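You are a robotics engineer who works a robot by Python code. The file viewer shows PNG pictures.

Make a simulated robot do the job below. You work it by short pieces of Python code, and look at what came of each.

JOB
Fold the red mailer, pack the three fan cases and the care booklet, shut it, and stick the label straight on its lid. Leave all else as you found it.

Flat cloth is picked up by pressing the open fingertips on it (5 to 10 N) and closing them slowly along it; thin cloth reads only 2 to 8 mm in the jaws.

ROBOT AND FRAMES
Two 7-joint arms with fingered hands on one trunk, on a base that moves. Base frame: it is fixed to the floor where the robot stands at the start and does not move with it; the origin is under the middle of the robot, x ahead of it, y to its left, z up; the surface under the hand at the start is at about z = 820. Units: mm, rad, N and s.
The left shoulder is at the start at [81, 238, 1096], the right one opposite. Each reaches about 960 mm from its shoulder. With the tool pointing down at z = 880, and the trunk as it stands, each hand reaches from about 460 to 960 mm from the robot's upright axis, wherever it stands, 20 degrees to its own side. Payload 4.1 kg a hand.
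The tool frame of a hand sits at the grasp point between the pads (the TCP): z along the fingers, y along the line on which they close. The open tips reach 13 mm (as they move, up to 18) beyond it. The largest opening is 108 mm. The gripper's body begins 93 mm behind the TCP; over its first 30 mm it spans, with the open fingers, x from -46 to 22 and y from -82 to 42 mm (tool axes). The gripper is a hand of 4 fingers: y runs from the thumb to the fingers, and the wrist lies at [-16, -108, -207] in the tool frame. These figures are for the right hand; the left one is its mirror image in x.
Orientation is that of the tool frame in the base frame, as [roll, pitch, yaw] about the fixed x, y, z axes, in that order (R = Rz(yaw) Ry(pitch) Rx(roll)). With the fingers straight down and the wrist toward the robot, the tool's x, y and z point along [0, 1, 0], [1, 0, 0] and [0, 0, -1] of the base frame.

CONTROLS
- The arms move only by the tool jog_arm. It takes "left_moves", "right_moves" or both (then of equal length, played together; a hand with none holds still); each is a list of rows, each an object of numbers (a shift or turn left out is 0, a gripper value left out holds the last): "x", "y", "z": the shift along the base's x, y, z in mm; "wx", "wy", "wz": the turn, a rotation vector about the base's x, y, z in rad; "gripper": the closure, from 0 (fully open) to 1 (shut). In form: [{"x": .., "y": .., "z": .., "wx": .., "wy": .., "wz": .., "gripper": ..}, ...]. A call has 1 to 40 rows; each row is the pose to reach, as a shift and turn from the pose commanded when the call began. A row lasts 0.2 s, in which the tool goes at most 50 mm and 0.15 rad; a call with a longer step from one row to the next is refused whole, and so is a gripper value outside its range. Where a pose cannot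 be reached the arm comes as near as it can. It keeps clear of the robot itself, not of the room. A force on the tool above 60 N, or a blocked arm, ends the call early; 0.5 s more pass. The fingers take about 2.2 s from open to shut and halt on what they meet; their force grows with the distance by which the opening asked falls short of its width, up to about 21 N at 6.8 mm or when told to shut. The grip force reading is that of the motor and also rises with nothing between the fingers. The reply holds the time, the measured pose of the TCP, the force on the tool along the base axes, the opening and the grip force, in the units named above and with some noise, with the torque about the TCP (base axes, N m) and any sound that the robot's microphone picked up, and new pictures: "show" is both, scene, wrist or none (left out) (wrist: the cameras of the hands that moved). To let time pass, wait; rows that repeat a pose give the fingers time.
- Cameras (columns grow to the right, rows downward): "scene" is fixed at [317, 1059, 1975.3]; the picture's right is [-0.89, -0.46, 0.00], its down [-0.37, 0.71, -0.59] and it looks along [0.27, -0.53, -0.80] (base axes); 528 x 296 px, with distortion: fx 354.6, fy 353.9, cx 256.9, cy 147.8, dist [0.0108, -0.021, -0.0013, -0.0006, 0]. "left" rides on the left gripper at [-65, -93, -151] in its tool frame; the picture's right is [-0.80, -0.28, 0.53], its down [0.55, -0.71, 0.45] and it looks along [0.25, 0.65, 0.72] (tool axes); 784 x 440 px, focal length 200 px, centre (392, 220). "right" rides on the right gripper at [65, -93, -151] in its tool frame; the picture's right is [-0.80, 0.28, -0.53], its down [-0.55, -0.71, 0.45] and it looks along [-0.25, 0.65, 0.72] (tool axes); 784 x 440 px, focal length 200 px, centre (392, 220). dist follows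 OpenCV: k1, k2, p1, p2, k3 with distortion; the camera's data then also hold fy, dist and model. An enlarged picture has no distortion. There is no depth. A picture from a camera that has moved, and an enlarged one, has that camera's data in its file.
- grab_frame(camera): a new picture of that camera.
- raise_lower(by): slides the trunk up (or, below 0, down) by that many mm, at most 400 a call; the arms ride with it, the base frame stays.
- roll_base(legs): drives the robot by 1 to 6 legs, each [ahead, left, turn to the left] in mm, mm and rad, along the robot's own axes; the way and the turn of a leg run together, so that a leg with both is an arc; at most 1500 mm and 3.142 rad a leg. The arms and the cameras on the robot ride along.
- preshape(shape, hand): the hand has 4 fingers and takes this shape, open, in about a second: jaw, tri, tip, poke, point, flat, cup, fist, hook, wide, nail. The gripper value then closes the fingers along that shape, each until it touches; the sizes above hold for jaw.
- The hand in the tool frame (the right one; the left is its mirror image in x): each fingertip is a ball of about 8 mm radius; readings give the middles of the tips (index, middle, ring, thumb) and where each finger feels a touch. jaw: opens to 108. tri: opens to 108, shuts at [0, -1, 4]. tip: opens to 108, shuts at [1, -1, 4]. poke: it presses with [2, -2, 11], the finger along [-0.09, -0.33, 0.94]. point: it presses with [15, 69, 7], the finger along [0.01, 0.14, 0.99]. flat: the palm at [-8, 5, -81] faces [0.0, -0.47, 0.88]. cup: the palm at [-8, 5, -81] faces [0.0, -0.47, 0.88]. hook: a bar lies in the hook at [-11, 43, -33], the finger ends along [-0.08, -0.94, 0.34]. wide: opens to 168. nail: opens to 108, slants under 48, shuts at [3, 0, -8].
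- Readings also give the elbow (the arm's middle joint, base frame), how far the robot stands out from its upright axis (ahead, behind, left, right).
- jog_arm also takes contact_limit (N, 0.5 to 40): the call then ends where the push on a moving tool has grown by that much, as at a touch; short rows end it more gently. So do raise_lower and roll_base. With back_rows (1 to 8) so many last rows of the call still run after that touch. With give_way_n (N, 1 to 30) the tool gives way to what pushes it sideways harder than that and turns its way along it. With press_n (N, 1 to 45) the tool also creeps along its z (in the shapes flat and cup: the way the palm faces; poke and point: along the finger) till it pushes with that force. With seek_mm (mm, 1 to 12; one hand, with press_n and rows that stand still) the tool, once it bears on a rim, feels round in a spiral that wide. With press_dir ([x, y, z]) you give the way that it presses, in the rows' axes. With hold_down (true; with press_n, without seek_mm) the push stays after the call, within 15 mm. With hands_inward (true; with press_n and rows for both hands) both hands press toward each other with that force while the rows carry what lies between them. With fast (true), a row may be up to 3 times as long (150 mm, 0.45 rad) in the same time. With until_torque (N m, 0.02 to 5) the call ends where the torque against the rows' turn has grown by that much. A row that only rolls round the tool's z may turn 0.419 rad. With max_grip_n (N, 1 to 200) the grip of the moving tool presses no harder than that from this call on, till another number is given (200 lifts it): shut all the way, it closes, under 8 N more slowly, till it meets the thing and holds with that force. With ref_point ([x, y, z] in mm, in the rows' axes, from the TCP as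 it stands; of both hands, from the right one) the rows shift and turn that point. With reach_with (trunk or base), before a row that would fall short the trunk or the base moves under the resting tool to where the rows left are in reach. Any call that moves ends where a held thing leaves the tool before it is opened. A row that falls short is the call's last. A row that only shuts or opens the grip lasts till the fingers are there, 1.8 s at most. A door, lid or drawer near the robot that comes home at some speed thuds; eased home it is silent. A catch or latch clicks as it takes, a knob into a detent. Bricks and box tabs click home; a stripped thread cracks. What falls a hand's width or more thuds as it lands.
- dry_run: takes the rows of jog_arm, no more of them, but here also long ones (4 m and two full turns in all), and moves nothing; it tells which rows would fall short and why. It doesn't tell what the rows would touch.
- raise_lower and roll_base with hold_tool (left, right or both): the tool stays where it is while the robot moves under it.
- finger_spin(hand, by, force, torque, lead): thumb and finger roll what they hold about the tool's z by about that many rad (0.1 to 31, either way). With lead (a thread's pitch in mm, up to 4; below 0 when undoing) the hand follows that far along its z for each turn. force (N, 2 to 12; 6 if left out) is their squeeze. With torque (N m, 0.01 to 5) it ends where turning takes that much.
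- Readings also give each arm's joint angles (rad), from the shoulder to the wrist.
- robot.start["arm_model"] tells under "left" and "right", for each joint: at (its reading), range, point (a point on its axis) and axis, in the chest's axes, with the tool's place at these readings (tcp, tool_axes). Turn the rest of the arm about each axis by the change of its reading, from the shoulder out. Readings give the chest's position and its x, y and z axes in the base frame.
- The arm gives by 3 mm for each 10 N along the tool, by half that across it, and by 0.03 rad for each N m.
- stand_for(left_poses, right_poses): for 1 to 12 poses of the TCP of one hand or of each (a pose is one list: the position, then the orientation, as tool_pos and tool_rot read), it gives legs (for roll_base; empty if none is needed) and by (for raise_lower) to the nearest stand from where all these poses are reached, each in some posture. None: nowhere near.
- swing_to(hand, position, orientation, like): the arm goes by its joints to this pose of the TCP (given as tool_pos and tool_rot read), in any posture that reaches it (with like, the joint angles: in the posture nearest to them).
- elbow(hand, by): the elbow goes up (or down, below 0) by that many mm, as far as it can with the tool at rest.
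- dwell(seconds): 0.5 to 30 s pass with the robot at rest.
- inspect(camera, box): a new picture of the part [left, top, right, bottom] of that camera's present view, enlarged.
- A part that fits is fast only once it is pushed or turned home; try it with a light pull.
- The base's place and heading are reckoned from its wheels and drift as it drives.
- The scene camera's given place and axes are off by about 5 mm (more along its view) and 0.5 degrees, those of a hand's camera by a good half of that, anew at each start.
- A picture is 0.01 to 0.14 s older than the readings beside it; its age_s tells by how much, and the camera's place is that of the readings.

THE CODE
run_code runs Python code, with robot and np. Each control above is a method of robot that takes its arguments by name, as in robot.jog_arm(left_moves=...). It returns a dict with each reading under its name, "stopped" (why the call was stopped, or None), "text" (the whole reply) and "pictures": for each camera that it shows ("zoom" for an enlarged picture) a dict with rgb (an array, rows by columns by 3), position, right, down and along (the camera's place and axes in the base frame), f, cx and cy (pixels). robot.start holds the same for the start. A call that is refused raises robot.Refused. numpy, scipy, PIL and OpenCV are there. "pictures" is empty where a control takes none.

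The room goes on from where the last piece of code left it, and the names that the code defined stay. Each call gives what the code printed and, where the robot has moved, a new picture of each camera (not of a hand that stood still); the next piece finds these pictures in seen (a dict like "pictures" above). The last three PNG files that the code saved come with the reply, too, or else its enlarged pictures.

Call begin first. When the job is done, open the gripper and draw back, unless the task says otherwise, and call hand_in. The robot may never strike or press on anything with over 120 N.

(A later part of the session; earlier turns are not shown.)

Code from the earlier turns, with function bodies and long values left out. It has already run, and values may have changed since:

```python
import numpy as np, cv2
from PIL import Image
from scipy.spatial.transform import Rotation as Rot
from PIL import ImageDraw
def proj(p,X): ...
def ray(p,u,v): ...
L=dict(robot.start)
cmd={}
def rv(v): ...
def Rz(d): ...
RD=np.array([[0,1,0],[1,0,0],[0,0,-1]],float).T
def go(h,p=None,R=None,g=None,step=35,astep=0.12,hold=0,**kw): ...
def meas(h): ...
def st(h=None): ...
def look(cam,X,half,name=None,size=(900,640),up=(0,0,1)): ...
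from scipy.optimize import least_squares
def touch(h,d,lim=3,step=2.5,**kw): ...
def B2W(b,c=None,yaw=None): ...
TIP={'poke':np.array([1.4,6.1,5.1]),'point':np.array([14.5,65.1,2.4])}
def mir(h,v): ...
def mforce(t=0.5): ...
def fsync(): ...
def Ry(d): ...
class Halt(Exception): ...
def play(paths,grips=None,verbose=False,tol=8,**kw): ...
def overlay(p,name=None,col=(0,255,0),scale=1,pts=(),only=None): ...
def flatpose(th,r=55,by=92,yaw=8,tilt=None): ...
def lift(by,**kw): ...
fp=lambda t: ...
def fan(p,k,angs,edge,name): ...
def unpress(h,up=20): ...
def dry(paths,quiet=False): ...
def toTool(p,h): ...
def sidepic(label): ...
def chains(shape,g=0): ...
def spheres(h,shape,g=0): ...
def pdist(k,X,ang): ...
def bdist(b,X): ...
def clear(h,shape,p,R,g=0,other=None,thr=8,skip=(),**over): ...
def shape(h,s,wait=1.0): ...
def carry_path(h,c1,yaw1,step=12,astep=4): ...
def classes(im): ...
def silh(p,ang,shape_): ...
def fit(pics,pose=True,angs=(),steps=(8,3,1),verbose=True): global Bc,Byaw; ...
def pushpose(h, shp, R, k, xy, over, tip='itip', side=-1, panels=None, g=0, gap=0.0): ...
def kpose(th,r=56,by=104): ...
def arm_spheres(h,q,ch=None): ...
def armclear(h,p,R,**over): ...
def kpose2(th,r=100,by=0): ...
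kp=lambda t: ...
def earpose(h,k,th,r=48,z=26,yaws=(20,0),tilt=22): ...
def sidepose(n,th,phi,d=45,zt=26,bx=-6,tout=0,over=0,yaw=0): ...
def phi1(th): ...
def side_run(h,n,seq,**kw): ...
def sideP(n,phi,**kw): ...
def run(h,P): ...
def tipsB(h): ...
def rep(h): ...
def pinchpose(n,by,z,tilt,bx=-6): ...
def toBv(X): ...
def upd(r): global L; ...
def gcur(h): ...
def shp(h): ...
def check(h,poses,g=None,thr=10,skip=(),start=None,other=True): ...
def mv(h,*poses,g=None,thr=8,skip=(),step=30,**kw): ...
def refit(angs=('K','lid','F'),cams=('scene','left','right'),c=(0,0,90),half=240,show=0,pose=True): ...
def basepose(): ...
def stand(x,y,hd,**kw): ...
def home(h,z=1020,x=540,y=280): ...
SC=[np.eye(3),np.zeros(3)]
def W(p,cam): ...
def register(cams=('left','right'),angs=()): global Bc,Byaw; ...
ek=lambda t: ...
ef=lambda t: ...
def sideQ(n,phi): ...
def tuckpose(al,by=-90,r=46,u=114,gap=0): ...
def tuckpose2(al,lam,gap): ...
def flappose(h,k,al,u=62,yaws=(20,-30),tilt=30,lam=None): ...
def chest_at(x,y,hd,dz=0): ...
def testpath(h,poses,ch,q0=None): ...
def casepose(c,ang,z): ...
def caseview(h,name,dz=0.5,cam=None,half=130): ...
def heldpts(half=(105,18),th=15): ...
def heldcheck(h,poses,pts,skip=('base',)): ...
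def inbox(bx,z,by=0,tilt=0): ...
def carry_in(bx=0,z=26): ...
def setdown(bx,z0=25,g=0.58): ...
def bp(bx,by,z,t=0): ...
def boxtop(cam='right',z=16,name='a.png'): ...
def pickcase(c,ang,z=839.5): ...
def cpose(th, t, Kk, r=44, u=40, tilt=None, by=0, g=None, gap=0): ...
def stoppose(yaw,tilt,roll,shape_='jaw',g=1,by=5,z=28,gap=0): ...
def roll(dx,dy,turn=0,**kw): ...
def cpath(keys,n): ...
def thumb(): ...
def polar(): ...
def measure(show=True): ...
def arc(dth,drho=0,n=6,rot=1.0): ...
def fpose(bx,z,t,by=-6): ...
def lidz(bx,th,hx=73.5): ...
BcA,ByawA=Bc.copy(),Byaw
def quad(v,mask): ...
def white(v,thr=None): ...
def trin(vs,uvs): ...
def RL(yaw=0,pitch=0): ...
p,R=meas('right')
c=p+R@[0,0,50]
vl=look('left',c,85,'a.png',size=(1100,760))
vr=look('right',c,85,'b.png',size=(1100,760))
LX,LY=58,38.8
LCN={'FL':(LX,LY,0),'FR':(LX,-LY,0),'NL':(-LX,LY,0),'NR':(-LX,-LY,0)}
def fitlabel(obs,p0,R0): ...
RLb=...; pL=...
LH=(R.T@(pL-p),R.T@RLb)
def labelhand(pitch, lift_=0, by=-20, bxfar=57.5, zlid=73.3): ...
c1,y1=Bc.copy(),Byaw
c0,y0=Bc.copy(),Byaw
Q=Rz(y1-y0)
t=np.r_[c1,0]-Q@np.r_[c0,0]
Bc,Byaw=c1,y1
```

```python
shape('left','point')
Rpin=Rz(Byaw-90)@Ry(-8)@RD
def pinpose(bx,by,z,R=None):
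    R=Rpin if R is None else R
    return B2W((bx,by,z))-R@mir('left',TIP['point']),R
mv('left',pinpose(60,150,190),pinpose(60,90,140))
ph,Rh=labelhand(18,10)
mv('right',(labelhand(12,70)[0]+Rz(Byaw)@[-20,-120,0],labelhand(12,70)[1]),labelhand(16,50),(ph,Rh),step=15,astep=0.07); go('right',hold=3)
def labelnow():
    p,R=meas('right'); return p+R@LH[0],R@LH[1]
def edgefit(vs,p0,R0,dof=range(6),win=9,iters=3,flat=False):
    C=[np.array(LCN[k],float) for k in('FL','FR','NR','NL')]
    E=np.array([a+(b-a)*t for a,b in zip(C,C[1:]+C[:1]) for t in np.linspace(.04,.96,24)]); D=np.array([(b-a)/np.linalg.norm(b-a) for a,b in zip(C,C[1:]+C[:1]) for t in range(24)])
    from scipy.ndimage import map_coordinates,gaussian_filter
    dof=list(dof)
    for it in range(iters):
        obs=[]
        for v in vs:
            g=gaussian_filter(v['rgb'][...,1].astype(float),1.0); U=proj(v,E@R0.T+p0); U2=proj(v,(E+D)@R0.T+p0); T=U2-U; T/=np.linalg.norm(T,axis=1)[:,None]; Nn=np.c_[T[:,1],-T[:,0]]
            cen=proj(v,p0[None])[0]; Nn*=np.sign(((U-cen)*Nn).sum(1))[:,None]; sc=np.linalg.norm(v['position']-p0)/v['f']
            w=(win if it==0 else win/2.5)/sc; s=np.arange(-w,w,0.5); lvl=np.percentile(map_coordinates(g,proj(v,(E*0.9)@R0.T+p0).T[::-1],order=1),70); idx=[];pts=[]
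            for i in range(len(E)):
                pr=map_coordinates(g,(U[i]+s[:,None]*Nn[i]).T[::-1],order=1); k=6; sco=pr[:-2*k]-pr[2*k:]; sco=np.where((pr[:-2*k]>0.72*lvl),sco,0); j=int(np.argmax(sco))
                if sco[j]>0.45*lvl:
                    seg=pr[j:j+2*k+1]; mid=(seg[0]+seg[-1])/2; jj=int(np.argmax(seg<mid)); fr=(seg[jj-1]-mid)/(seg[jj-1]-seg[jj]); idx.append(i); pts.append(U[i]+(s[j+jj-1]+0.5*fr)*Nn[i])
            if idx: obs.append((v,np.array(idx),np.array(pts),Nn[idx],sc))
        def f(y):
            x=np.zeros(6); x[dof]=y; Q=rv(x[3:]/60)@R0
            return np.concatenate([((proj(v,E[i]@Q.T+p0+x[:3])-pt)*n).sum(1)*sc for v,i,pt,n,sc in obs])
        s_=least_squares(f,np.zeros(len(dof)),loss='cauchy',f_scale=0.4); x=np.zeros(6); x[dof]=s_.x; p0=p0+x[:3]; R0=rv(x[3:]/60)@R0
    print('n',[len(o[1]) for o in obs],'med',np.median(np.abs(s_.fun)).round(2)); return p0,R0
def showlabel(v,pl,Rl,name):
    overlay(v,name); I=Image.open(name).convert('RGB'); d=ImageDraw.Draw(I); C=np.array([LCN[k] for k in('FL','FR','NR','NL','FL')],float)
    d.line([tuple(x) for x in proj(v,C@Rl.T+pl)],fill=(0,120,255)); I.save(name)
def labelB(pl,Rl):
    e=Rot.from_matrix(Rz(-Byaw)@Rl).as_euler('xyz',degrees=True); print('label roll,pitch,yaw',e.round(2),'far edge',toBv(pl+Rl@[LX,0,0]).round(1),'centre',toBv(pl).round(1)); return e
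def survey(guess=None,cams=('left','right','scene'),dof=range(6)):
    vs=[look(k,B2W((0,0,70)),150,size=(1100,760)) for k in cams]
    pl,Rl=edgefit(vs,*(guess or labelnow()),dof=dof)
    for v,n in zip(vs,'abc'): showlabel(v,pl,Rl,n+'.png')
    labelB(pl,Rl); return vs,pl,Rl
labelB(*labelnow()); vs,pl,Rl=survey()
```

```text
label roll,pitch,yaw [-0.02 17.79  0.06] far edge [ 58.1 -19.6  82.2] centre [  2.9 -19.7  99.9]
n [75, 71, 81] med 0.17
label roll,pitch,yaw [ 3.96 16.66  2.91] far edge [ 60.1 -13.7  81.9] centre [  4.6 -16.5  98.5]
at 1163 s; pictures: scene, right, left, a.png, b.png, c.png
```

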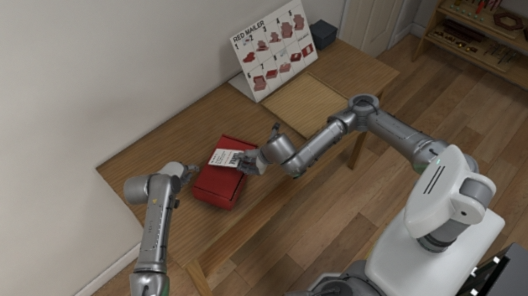

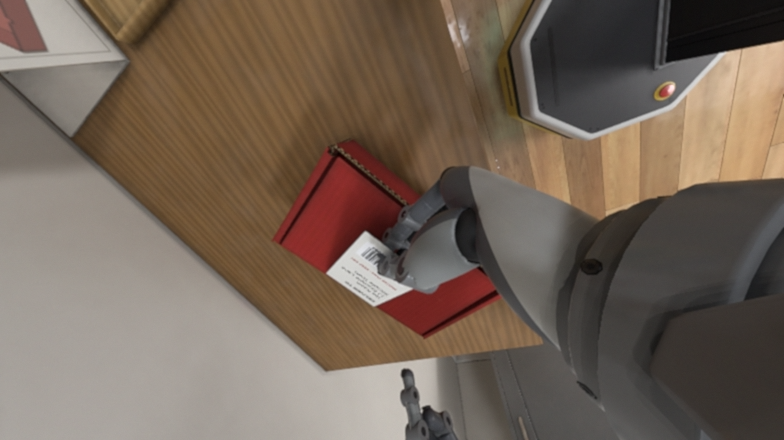

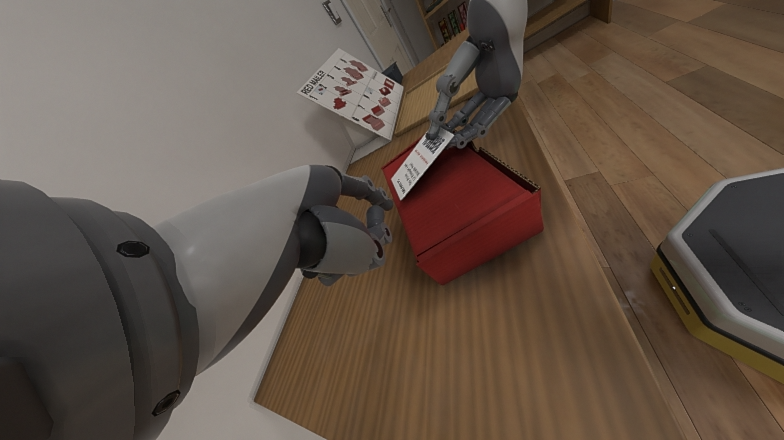

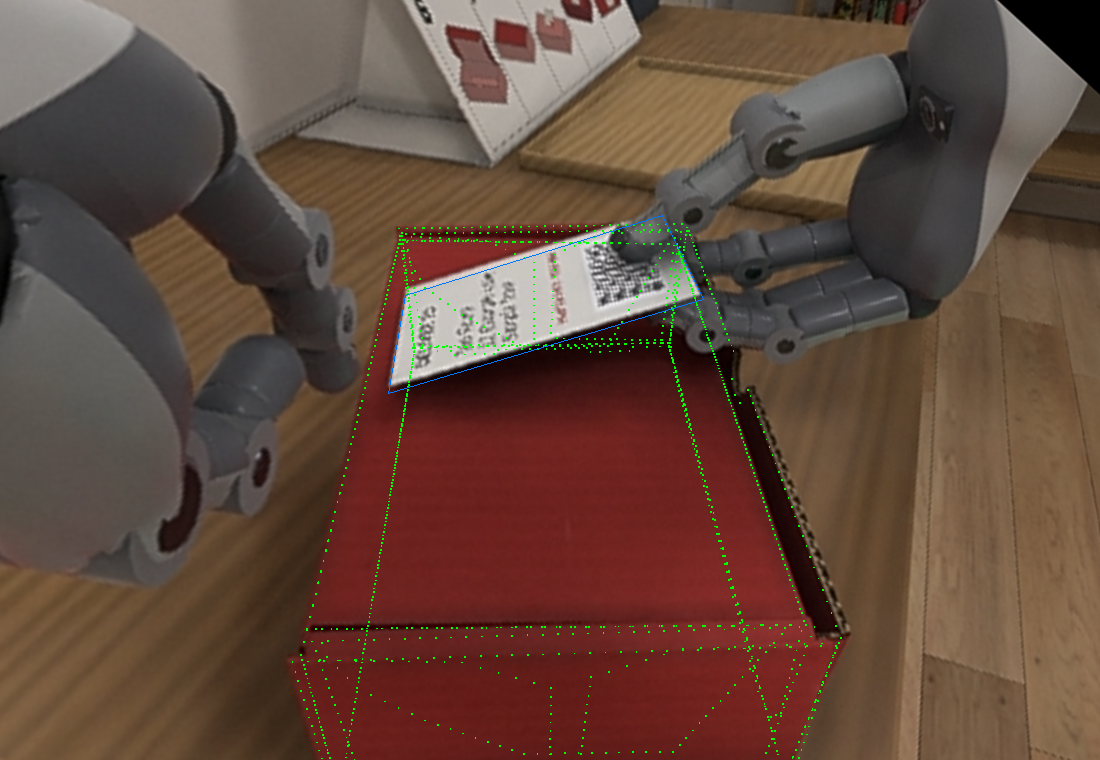

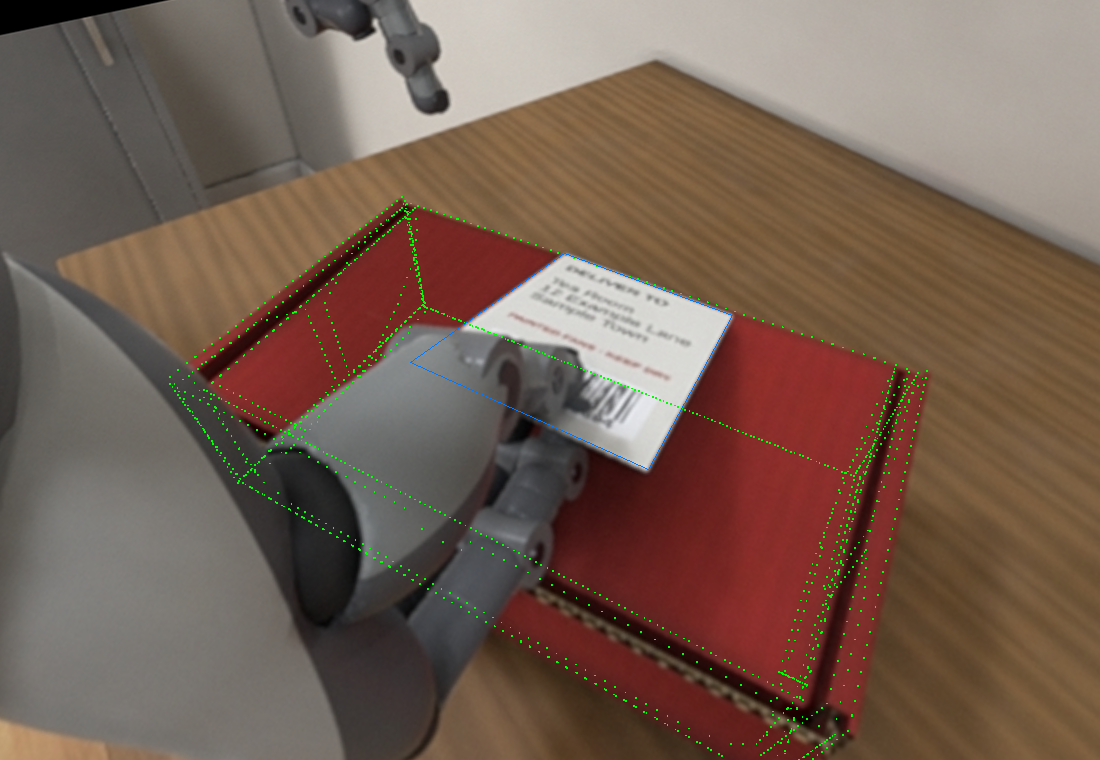

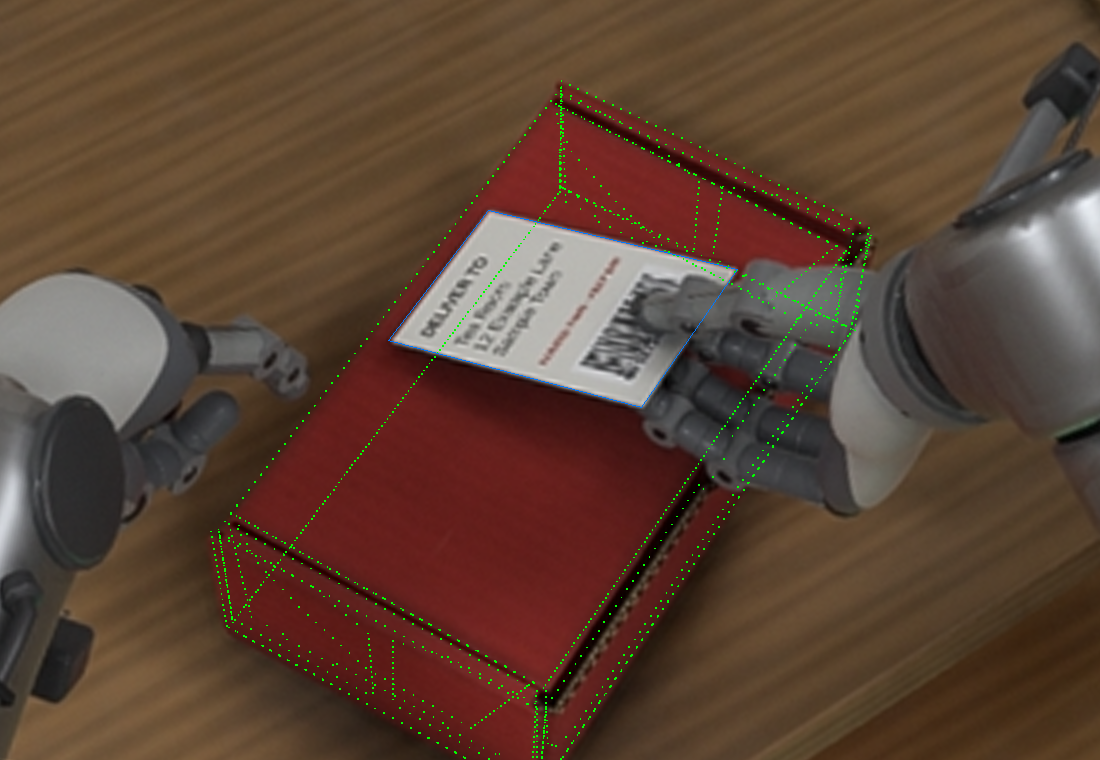

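```python
def btop(v,z,name=None,res=0.25,bx=(-95,95),by=(-145,145)):
    xs=np.arange(bx[1],bx[0],-res); ys=np.arange(by[1],by[0],-res); Y,X=np.meshgrid(ys,xs)
    P=np.stack([X,Y,np.full_like(X,z)],-1)@Rz(Byaw).T+np.r_[Bc,821.2]
    uv=proj(v,P).astype(np.float32); im=cv2.remap(v['rgb'],uv[...,0],uv[...,1],cv2.INTER_CUBIC)
    if name:
        I=Image.fromarray(im); d=ImageDraw.Draw(I)
        for x in range(-80,81,20):
            d.text((2,(bx[1]-x)/res-5),str(x),fill=(255,255,0))
            for y in range(-140,141,20):
                u,w=(by[1]-y)/res,(bx[1]-x)/res; d.line([(u-2,w),(u+2,w)],fill=(0,255,255)); d.line([(u,w-2),(u,w+2)],fill=(0,255,255))
        for y in range(-120,121,20): d.text(((by[1]-y)/res-8,2),str(y),fill=(255,255,0))
        I.save(name)
    return im,xs,ys
def rearline(v,z=73.5,excl=(-75,45)):
    im,xs,ys=btop(v,z); im=cv2.GaussianBlur(im.astype(float),(0,0),1.5); rr_=im[...,0]/(im[...,1]+8); pts=[]
    sel=(xs>62)&(xs<86)
    for j in np.where((np.abs(ys)<108)&((ys<excl[0])|(ys>excl[1])))[0][::6]:
        c=im[sel,j,1]; g=c[:-6]-c[6:]; i=int(np.argmax(g)); 
        if g[i]>10: pts.append((ys[j],xs[sel][i+3]))
    pts=np.array(pts); s=least_squares(lambda a:a[0]+a[1]*pts[:,0]-pts[:,1],[73,0],loss='cauchy',f_scale=0.3)
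    return round(s.x[0],1),round(-np.degrees(s.x[1]),2),len(pts)
for v,k in zip(vs,('left','right','scene')):
    p_,R_=edgefit([v],pl,Rl); print(k,end=' '); labelB(p_,R_); print('   rear edge bx,yaw',rearline(v))
btop(vs[2],73.5,'a.png'); btop(vs[0],73.5,'b.png');btop(vs[1],73.5,'c.png');
```

```text
n [76] med 0.06
left label roll,pitch,yaw [ 3.14 16.79  2.49] far edge [ 60.4 -17.9  82.3] centre [  4.9 -20.3  99. ]
   rear edge bx,yaw (np.float64(73.0), np.float64(0.06), 28)
n [71] med 0.01
right label roll,pitch,yaw [ 3.77 16.46  2.72] far edge [ 59.  -14.1  82.8] centre [  3.5 -16.7  99.2]
   rear edge bx,yaw (np.float64(70.3), np.float64(0.17), 64)
n [81] med 0.06
scene label roll,pitch,yaw [ 3.47 16.75  2.94] far edge [ 61.7 -16.8  76.5] centre [  6.3 -19.7  93.2]
   rear edge bx,yaw (np.float64(73.0), np.float64(-0.46), 33)
at 1163 s; pictures: a.png, b.png, c.png
```

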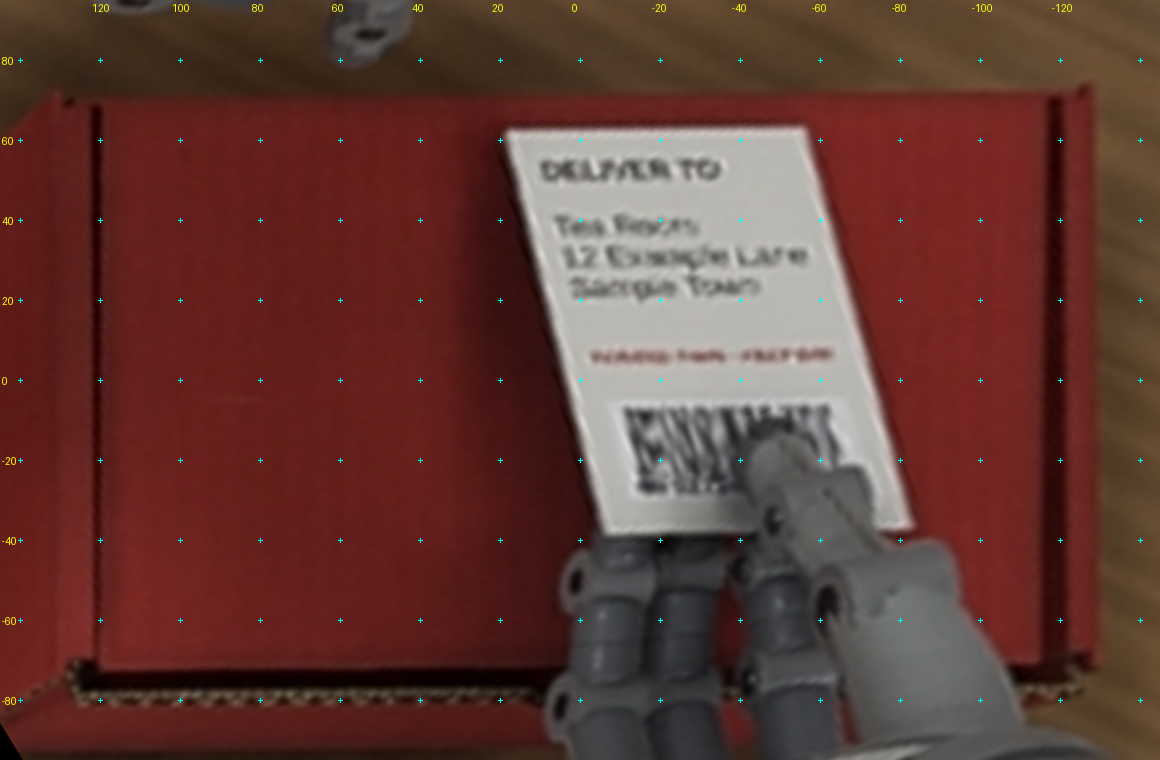

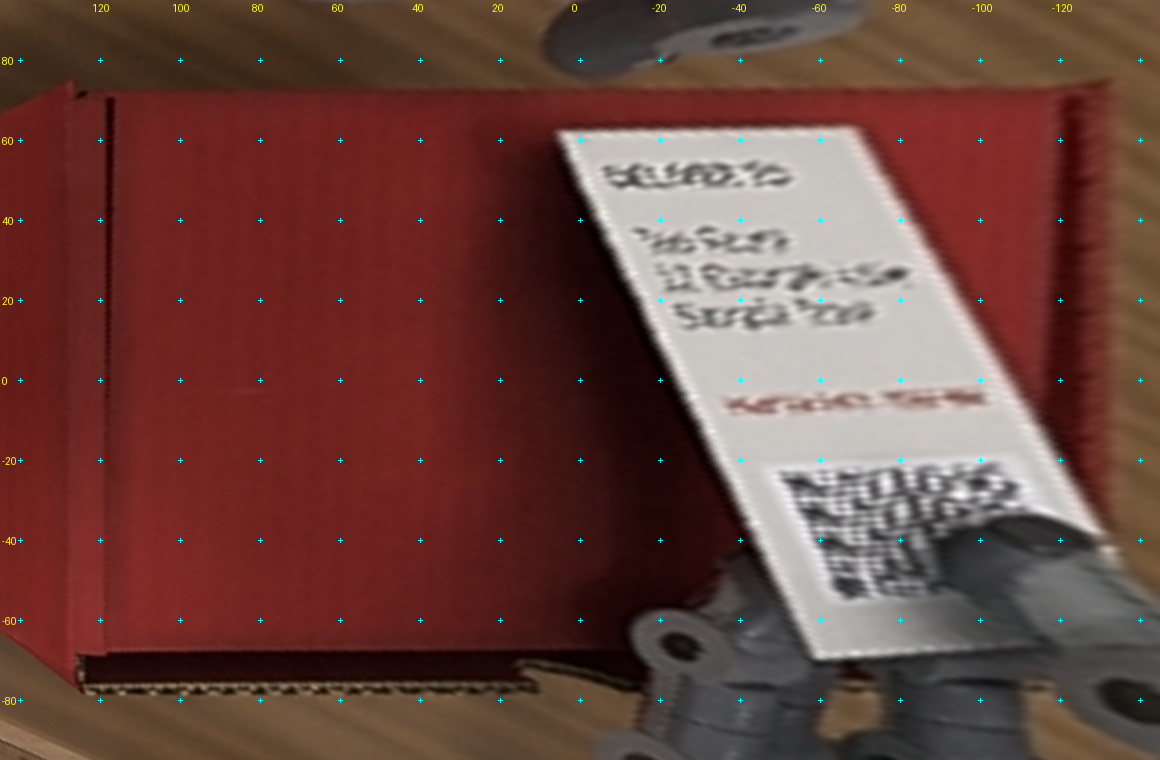

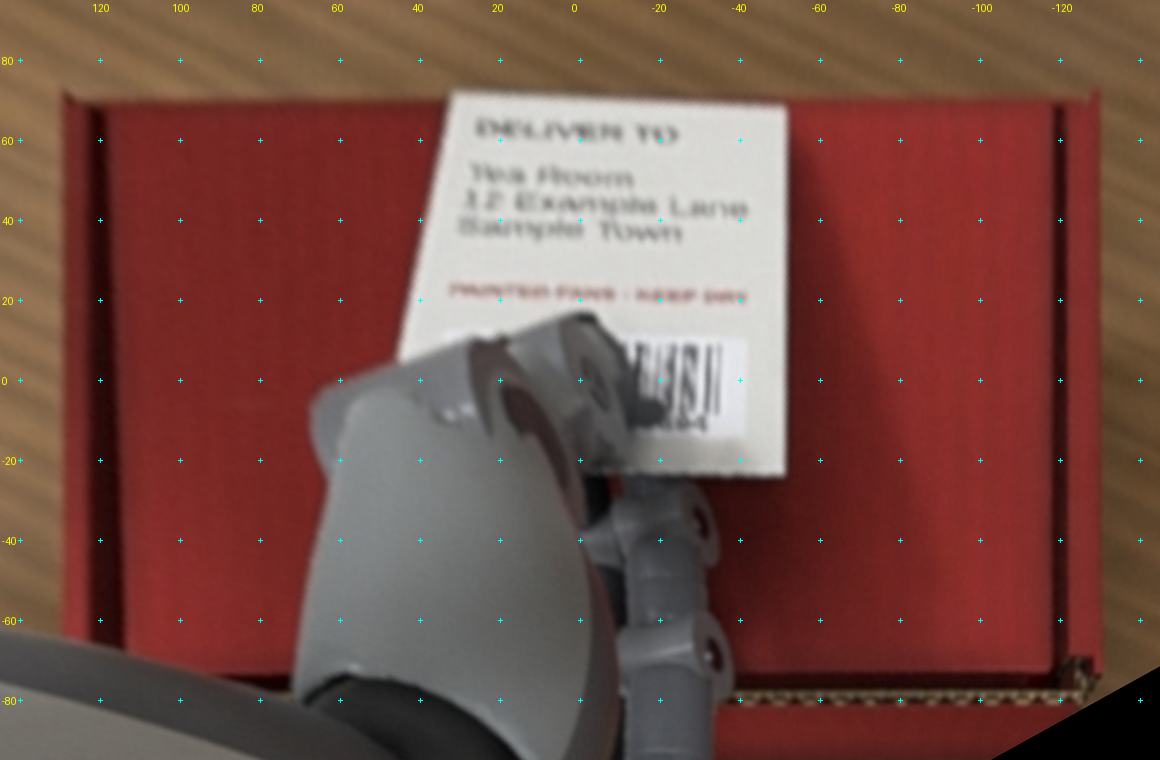

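```python
Rl_=Rz(Byaw)@Rot.from_euler('xyz',[3.45,16.65,2.7],degrees=True).as_matrix(); pl_=B2W((61,-14.5,82.5))-Rl_@np.array([LX,0,0])
p,R=cmd['right']; LH=(R.T@(pl_-p),R.T@Rl_)
ph,Rh=labelhand(18,5,bxfar=58.5); print(clear('right','jaw',ph,Rh,1,thr=15), clear('right','jaw',*labelhand(18,0,bxfar=58.5),1,thr=15))
go('right',ph,Rh,step=3,astep=0.02,hold=3)
def survey2(guess=None):
    vs=[look(k,B2W((0,0,70)),150,size=(1100,760)) for k in('left','right','scene')]
    g=guess or labelnow(); out=[]
    for v,k in zip(vs,('left','right','scene')):
        p_,R_=edgefit([v],*g,win=6); print(k,end=' '); labelB(p_,R_); out.append((p_,R_))
        try: print('   rear edge bx,yaw',rearline(v))
        except Exception as e: print(e)
    return vs,out
vs,out=survey2()
btop(vs[2],73.5,'a.png'); Image.fromarray(vs[0]['rgb']).save('b.png'); btop(vs[1],73.5,'c.png');
```

```text
{} {'F': ('m1', 11.1)}
n [77] med 0.05
left label roll,pitch,yaw [-0.12 18.19 -0.54] far edge [ 56.6 -23.7  78.2] centre [  1.5 -23.2  96.3]
   rear edge bx,yaw (np.float64(73.1), np.float64(0.02), 29)
n [70] med 0.03
right label roll,pitch,yaw [ 0.33 17.98 -0.39] far edge [ 55.6 -19.8  78.6] centre [  0.5 -19.4  96.5]
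   rear edge bx,yaw (np.float64(70.4), np.float64(0.3), 64)
n [81] med 0.05
scene label roll,pitch,yaw [ 0.28 18.23 -0.03] far edge [ 57.9 -22.3  72.7] centre [  2.8 -22.3  90.8]
   rear edge bx,yaw (np.float64(72.8), np.float64(-0.36), 33)
at 1165 s; pictures: scene, right, a.png, b.png, c.png
```

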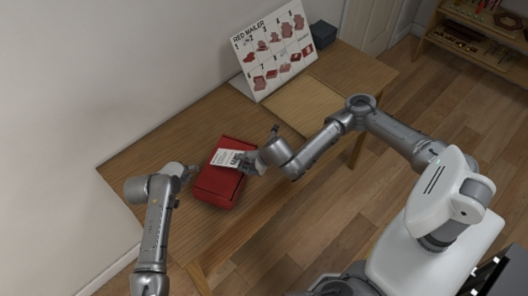

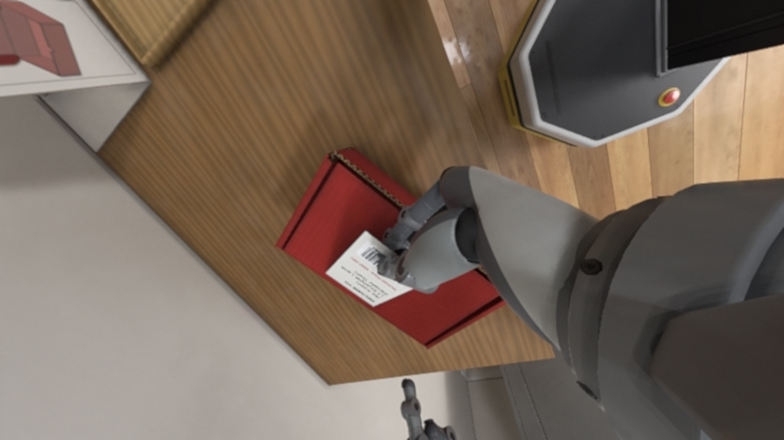

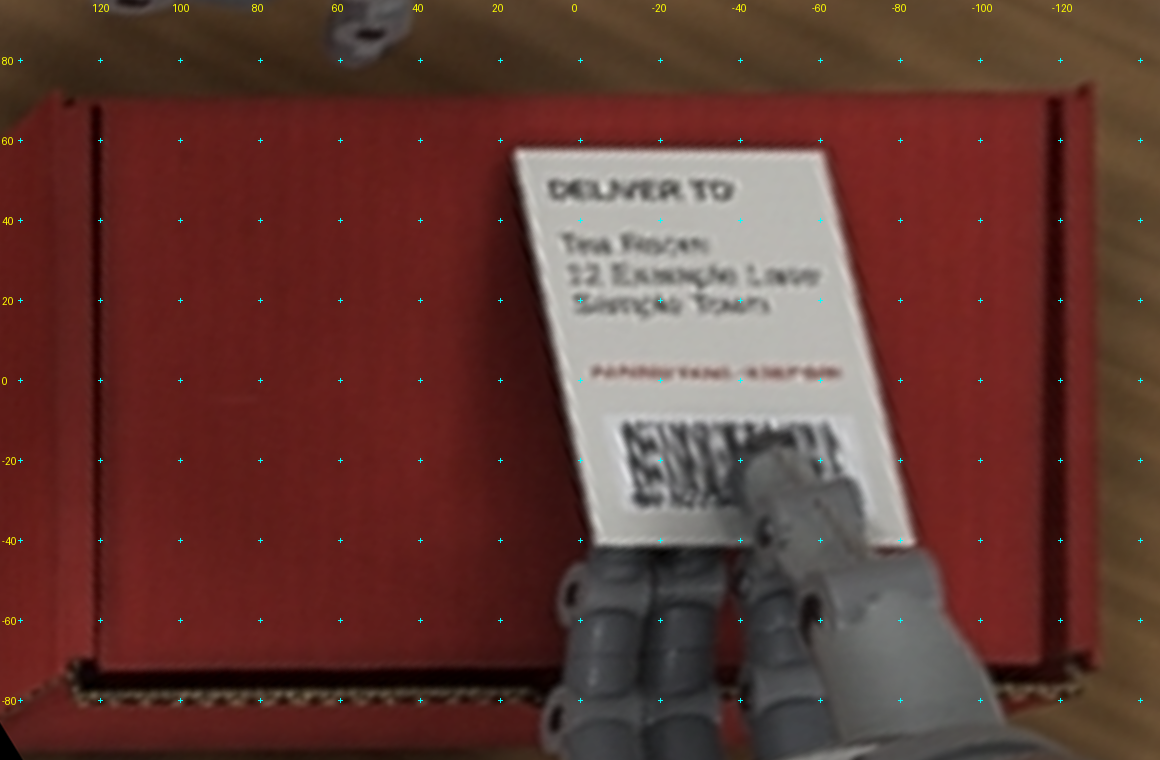

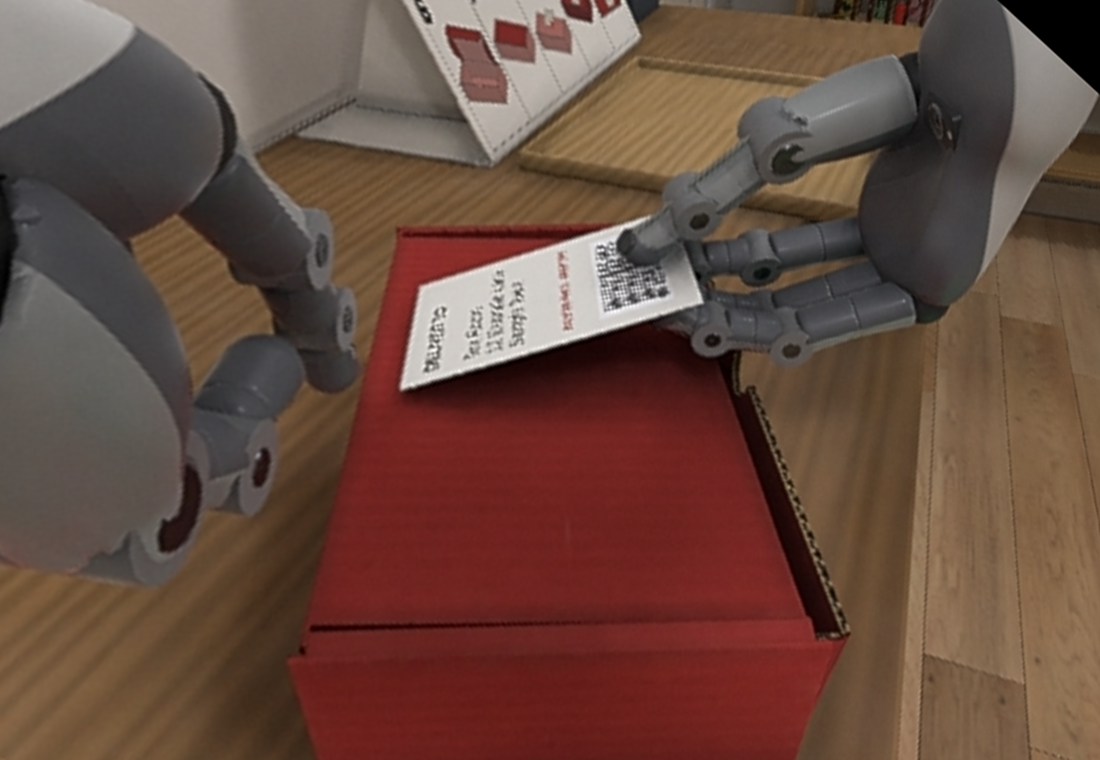

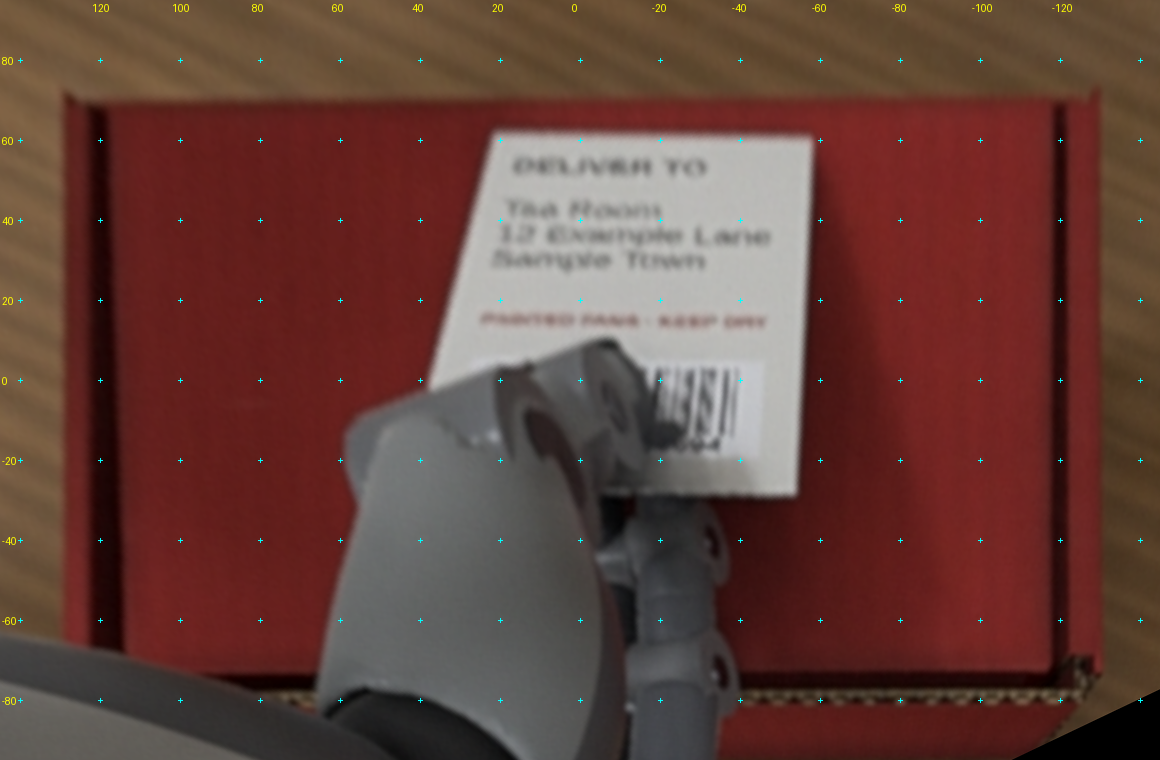

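```python
ph,Rh=labelhand(17,0,bxfar=59.3); far=B2W((59.3,-20,73.3)); Q=Rz(0.4); ph,Rh=far+Q@(ph-far)+[0,0,-0.3],Q@Rh
go('right',ph+[0,0,2],Rh,step=1.5,hold=2); go('right',ph,Rh,step=1,hold=3); st('right')
vs,out=survey2()
pp=pinpose(50.5,-20,98)
print(check('left',[pinpose(52,-20,125),pp]))
mv('left',pinpose(52,-20,125),pp,thr=6,step=15); go('left',hold=2); print(tipsB('left')[0])
look('left',B2W((30,-20,85)),90,'a.png'); look('right',B2W((30,-20,85)),90,'b.png')
```

```text
right t 1168.2 pos [536.8 670.1 925. ] y [-0.27 -0.25 -0.93] z [ 0.86  0.37 -0.35] F [-0.3 -0.2  2.4] gap 0.0 gf 7.0 stop None
n [78] med 0.04
left label roll,pitch,yaw [ 0.24 17.3   0.34] far edge [ 57.2 -23.5  73.6] centre [  1.8 -23.8  90.9]
   rear edge bx,yaw (np.float64(72.9), np.float64(0.15), 27)
n [71] med 0.01
right label roll,pitch,yaw [ 0.8  16.87  0.46] far edge [ 56.8 -19.3  73.6] centre [  1.3 -19.8  90.5]
   rear edge bx,yaw (np.float64(70.4), np.float64(0.12), 64)
n [82] med 0.03
scene label roll,pitch,yaw [ 0.64 17.29  0.81] far edge [ 58.7 -22.6  67.5] centre [  3.3 -23.4  84.8]
   rear edge bx,yaw (np.float64(72.9), np.float64(-0.4), 33)
{}
[ 49.57 -19.83 103.74]
at 1172 s; pictures: scene, right, left, a.png, b.png
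```

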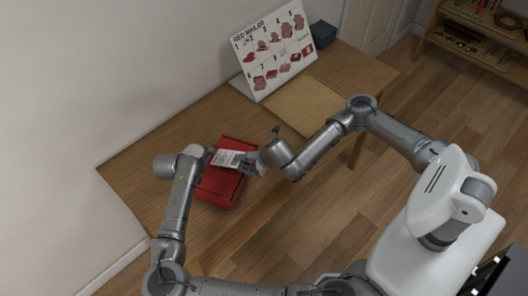

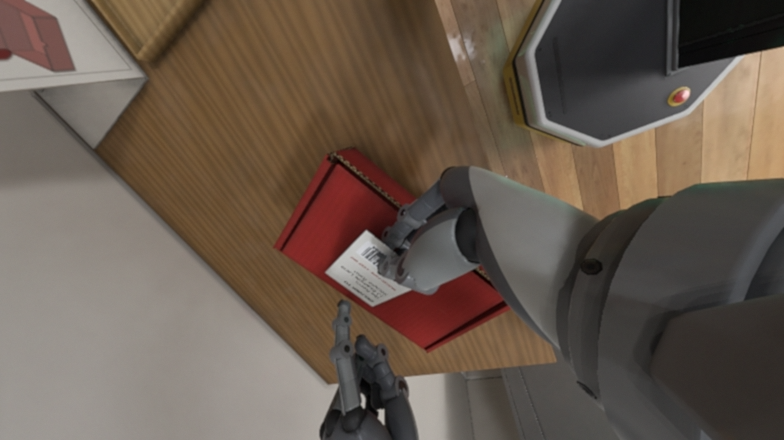

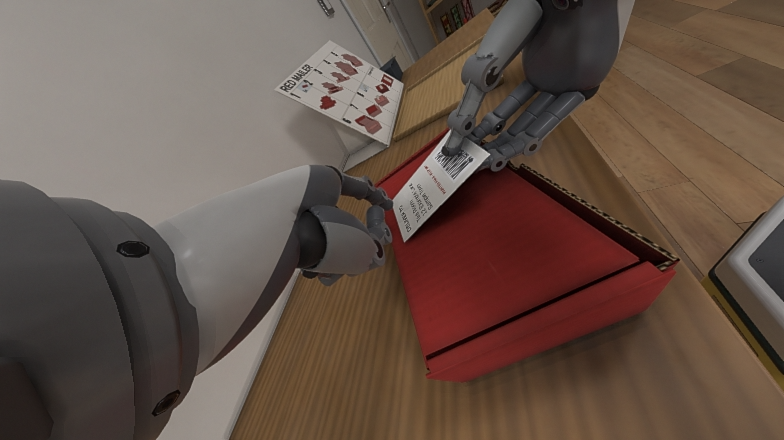

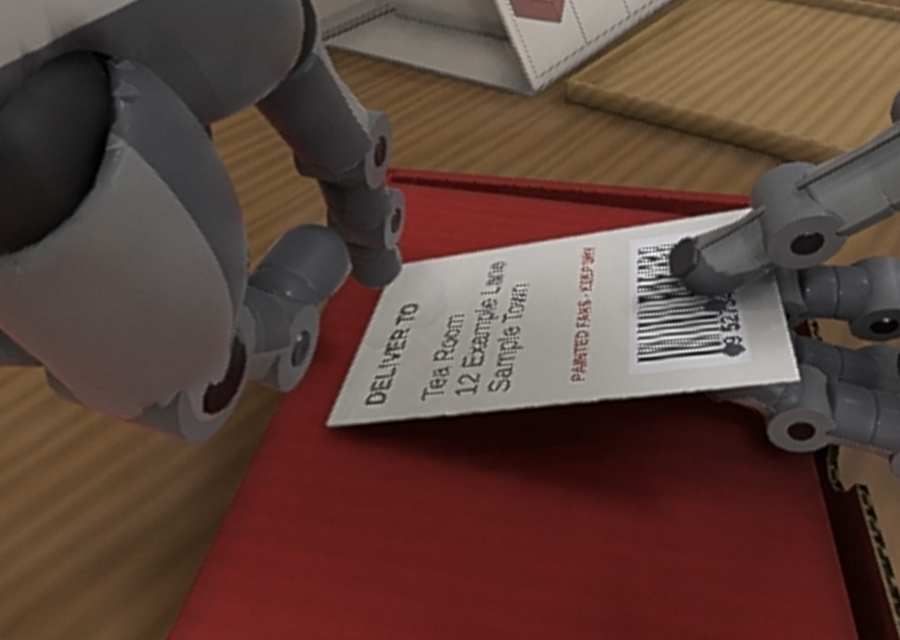

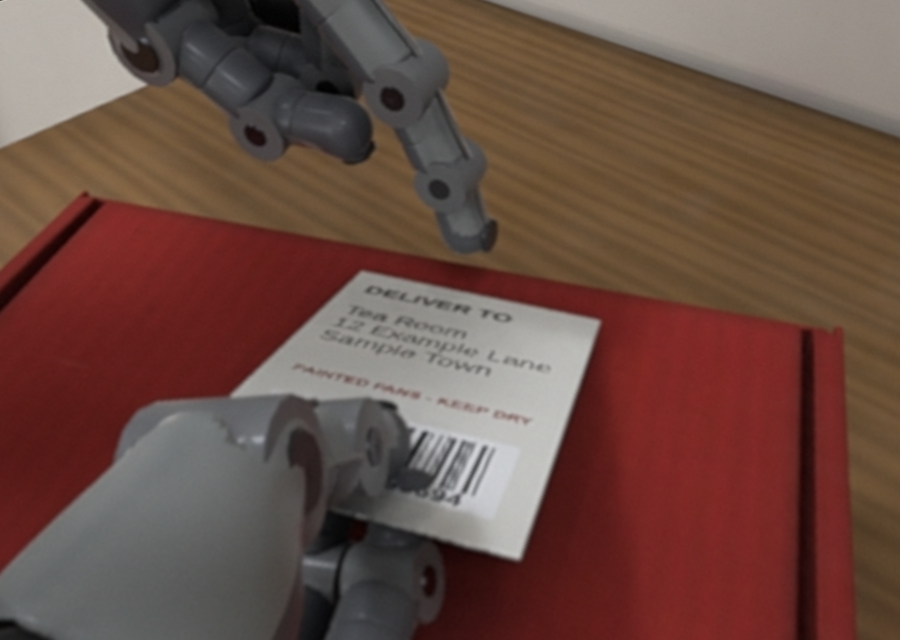

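```python
print(mforce(1),L.get('right_touch'))
look('scene',B2W((-60,-20,85)),70,'a.png')
fsync(); go('left',cmd['left'][0]-[0,0,10],step=4); touch('left',[0,0,-16],lim=1.5,step=1.2); print(tipsB('left')[0])
r=play({'left':[cmd['left']]*5},press_n=3,press_dir=[0,0,-1],hold_down=True); st('left'); st('right'); print(tipsB('left')[0],L.get('left_touch'),L.get('right_touch'))
vs,out=survey2()
look('left',B2W((0,-20,85)),100,'b.png'); look('right',B2W((30,-20,85)),90,'c.png')
```

```text
{'left': array([ 0.08, -0.07,  0.05]), 'right': array([-0.45,  0.01,  3.13])} [[9.7, 0.6, 4.0], [-9.5, 41.1, -22.6], [-27.0, -5.4, 0.0], [-0.4, -1.6, 2.9]]
[ 51.77 -22.78  82.41]
left t 1178.9 pos [605.4 779.6 891.6] y [ 0.42 -0.89  0.15] z [ 0.07 -0.13 -0.99] F [0.5 0.9 3.4] gap 0.0 gf 0.1 stop None
right t 1178.9 pos [535.9 669.3 925.2] y [-0.27 -0.25 -0.93] z [ 0.86  0.38 -0.35] F [-0.8 -0.6  1.4] gap 0.0 gf 7.0 stop None
[ 52.46 -20.88  80.85] [[-17.5, 70.3, 6.3], None, None, None] [[8.9, -0.8, 4.3], [-10.8, 41.2, -23.1], [-26.7, -5.8, 0.5], [-0.3, -2.3, 2.8]]
n [56] med 0.05
left label roll,pitch,yaw [-2.61 17.25  0.91] far edge [ 53.4 -32.2  65.9] centre [ -2.  -33.   83.1]
   rear edge bx,yaw (np.float64(71.8), np.float64(-0.03), 64)
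n [53] med 0.02
right label roll,pitch,yaw [-0.35 17.47  0.31] far edge [ 55.8 -19.6  73.1] centre [  0.4 -19.9  90.5]
   rear edge bx,yaw (np.float64(70.2), np.float64(0.12), 64)
n [59] med 0.05
scene label roll,pitch,yaw [-0.12 17.77  0.64] far edge [ 58.  -22.1  67.8] centre [  2.8 -22.8  85.5]
   rear edge bx,yaw (np.float64(75.1), np.float64(-1.74), 64)
at 1179 s; pictures: scene, left, a.png, b.png, c.png
```

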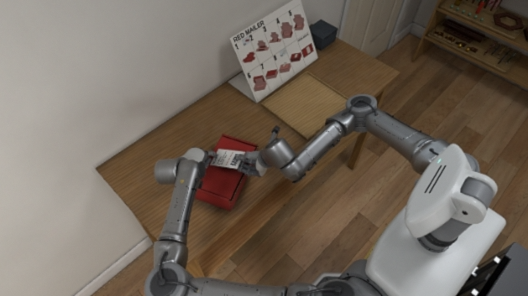

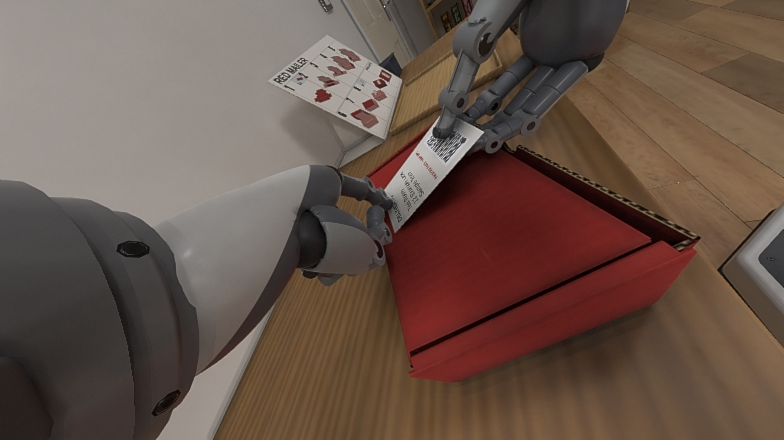

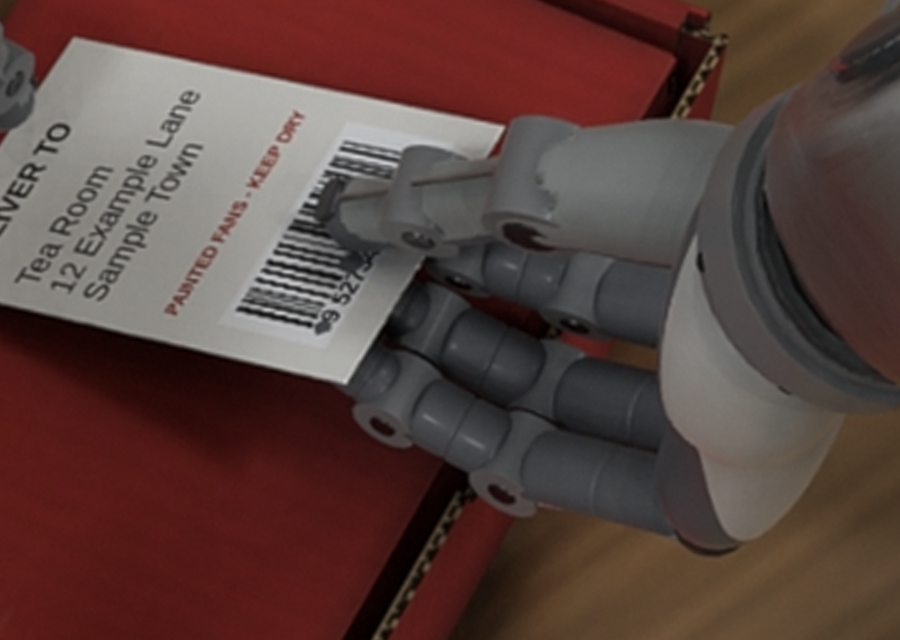

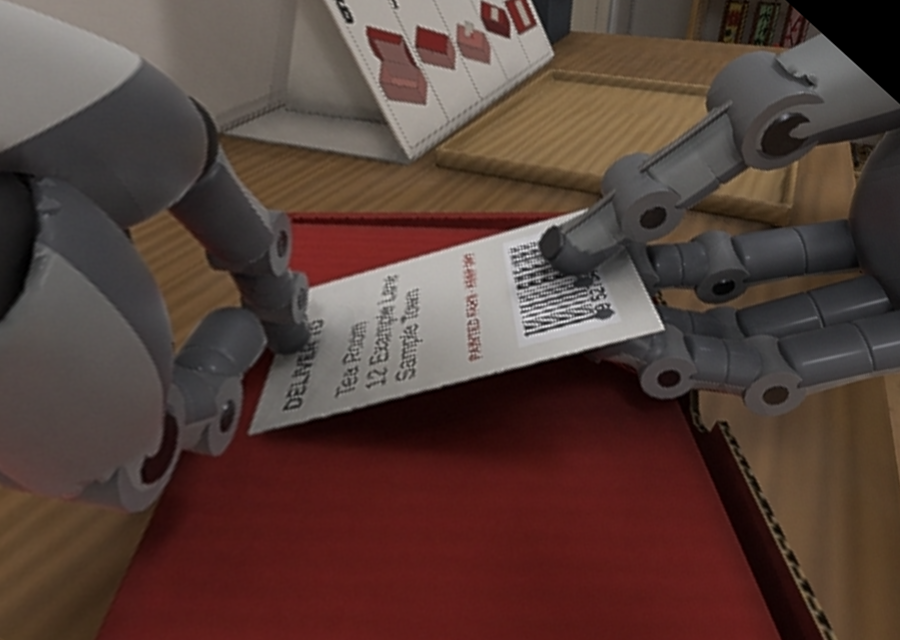

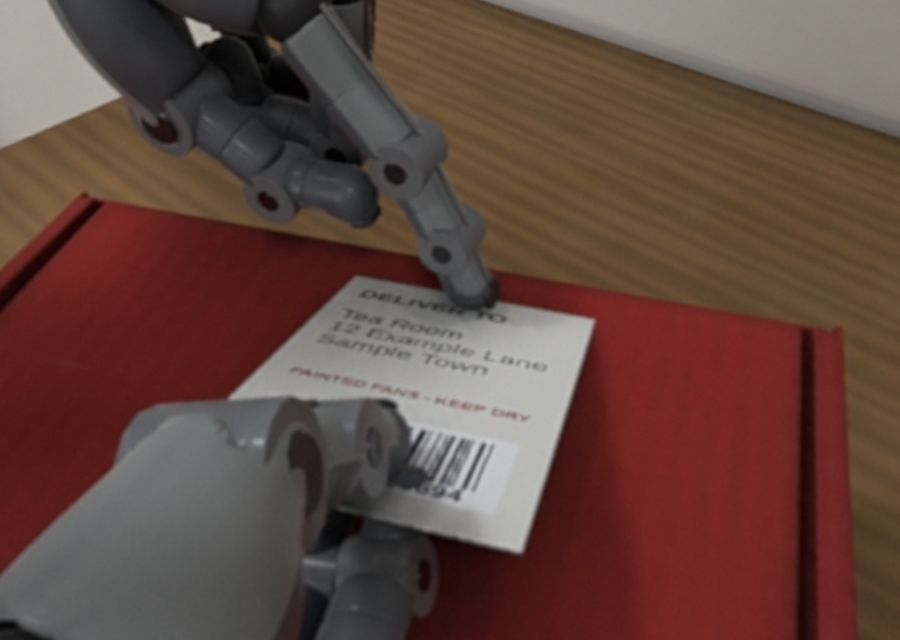

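```python
p,R=cmd['right']; ex=Rz(Byaw)[:,0]; ey=Rz(Byaw)[:,1]; far=B2W((58.5,-20,73.3))
def about(a): Q=rv(ey*np.radians(a)); return far+Q@(p-far),Q@R
run('right',[(*about(a),1) for a in (0.8,1.6,2.4,2.4)]); st('right'); print(L.get('right_touch'))
p2,R2=about(2.4)
run('right',[(p2+[0,0,2],R2,0.95),(p2+[0,0,4],R2,0.9),(p2+[0,0,5.5],R2,0.88),(p2+[0,0,5.5],R2,0.88),(p2+[0,0,5.5],R2,0.88)]); st('right'); st('left'); print(L.get('right_touch'),L.get('left_touch'))
look('left',B2W((0,-20,85)),100,'a.png'); look('right',B2W((10,-20,85)),100,'b.png')
btop(look('scene',B2W((0,0,70)),150,size=(1100,760)),73.5,'c.png');
```

```text
right t 1180.2 pos [536.2 671.5 928.5] y [-0.31 -0.27 -0.91] z [ 0.84  0.37 -0.39] F [ 0.3 -0.3 -0.9] gap 0.0 gf 7.1 stop None
[[9.8, -1.5, 4.2], [-10.4, -2.5, 2.9], [-26.7, -4.6, 0.1], [0.0, -2.4, 2.7]]
right t 1181.7 pos [538.7 670.5 934.9] y [-0.31 -0.27 -0.91] z [ 0.84  0.37 -0.39] F [-1.   0.2 -0.9] gap 14.4 gf 0.1 stop None
left t 1181.7 pos [606.9 779.  893.8] y [ 0.42 -0.89  0.15] z [ 0.07 -0.13 -0.99] F [0.3 0.7 3.4] gap 103.5 gf 0.1 stop None
None [[-19.1, 71.0, 5.8], None, None, None]
at 1182 s; pictures: scene, right, left, a.png, b.png, c.png
```

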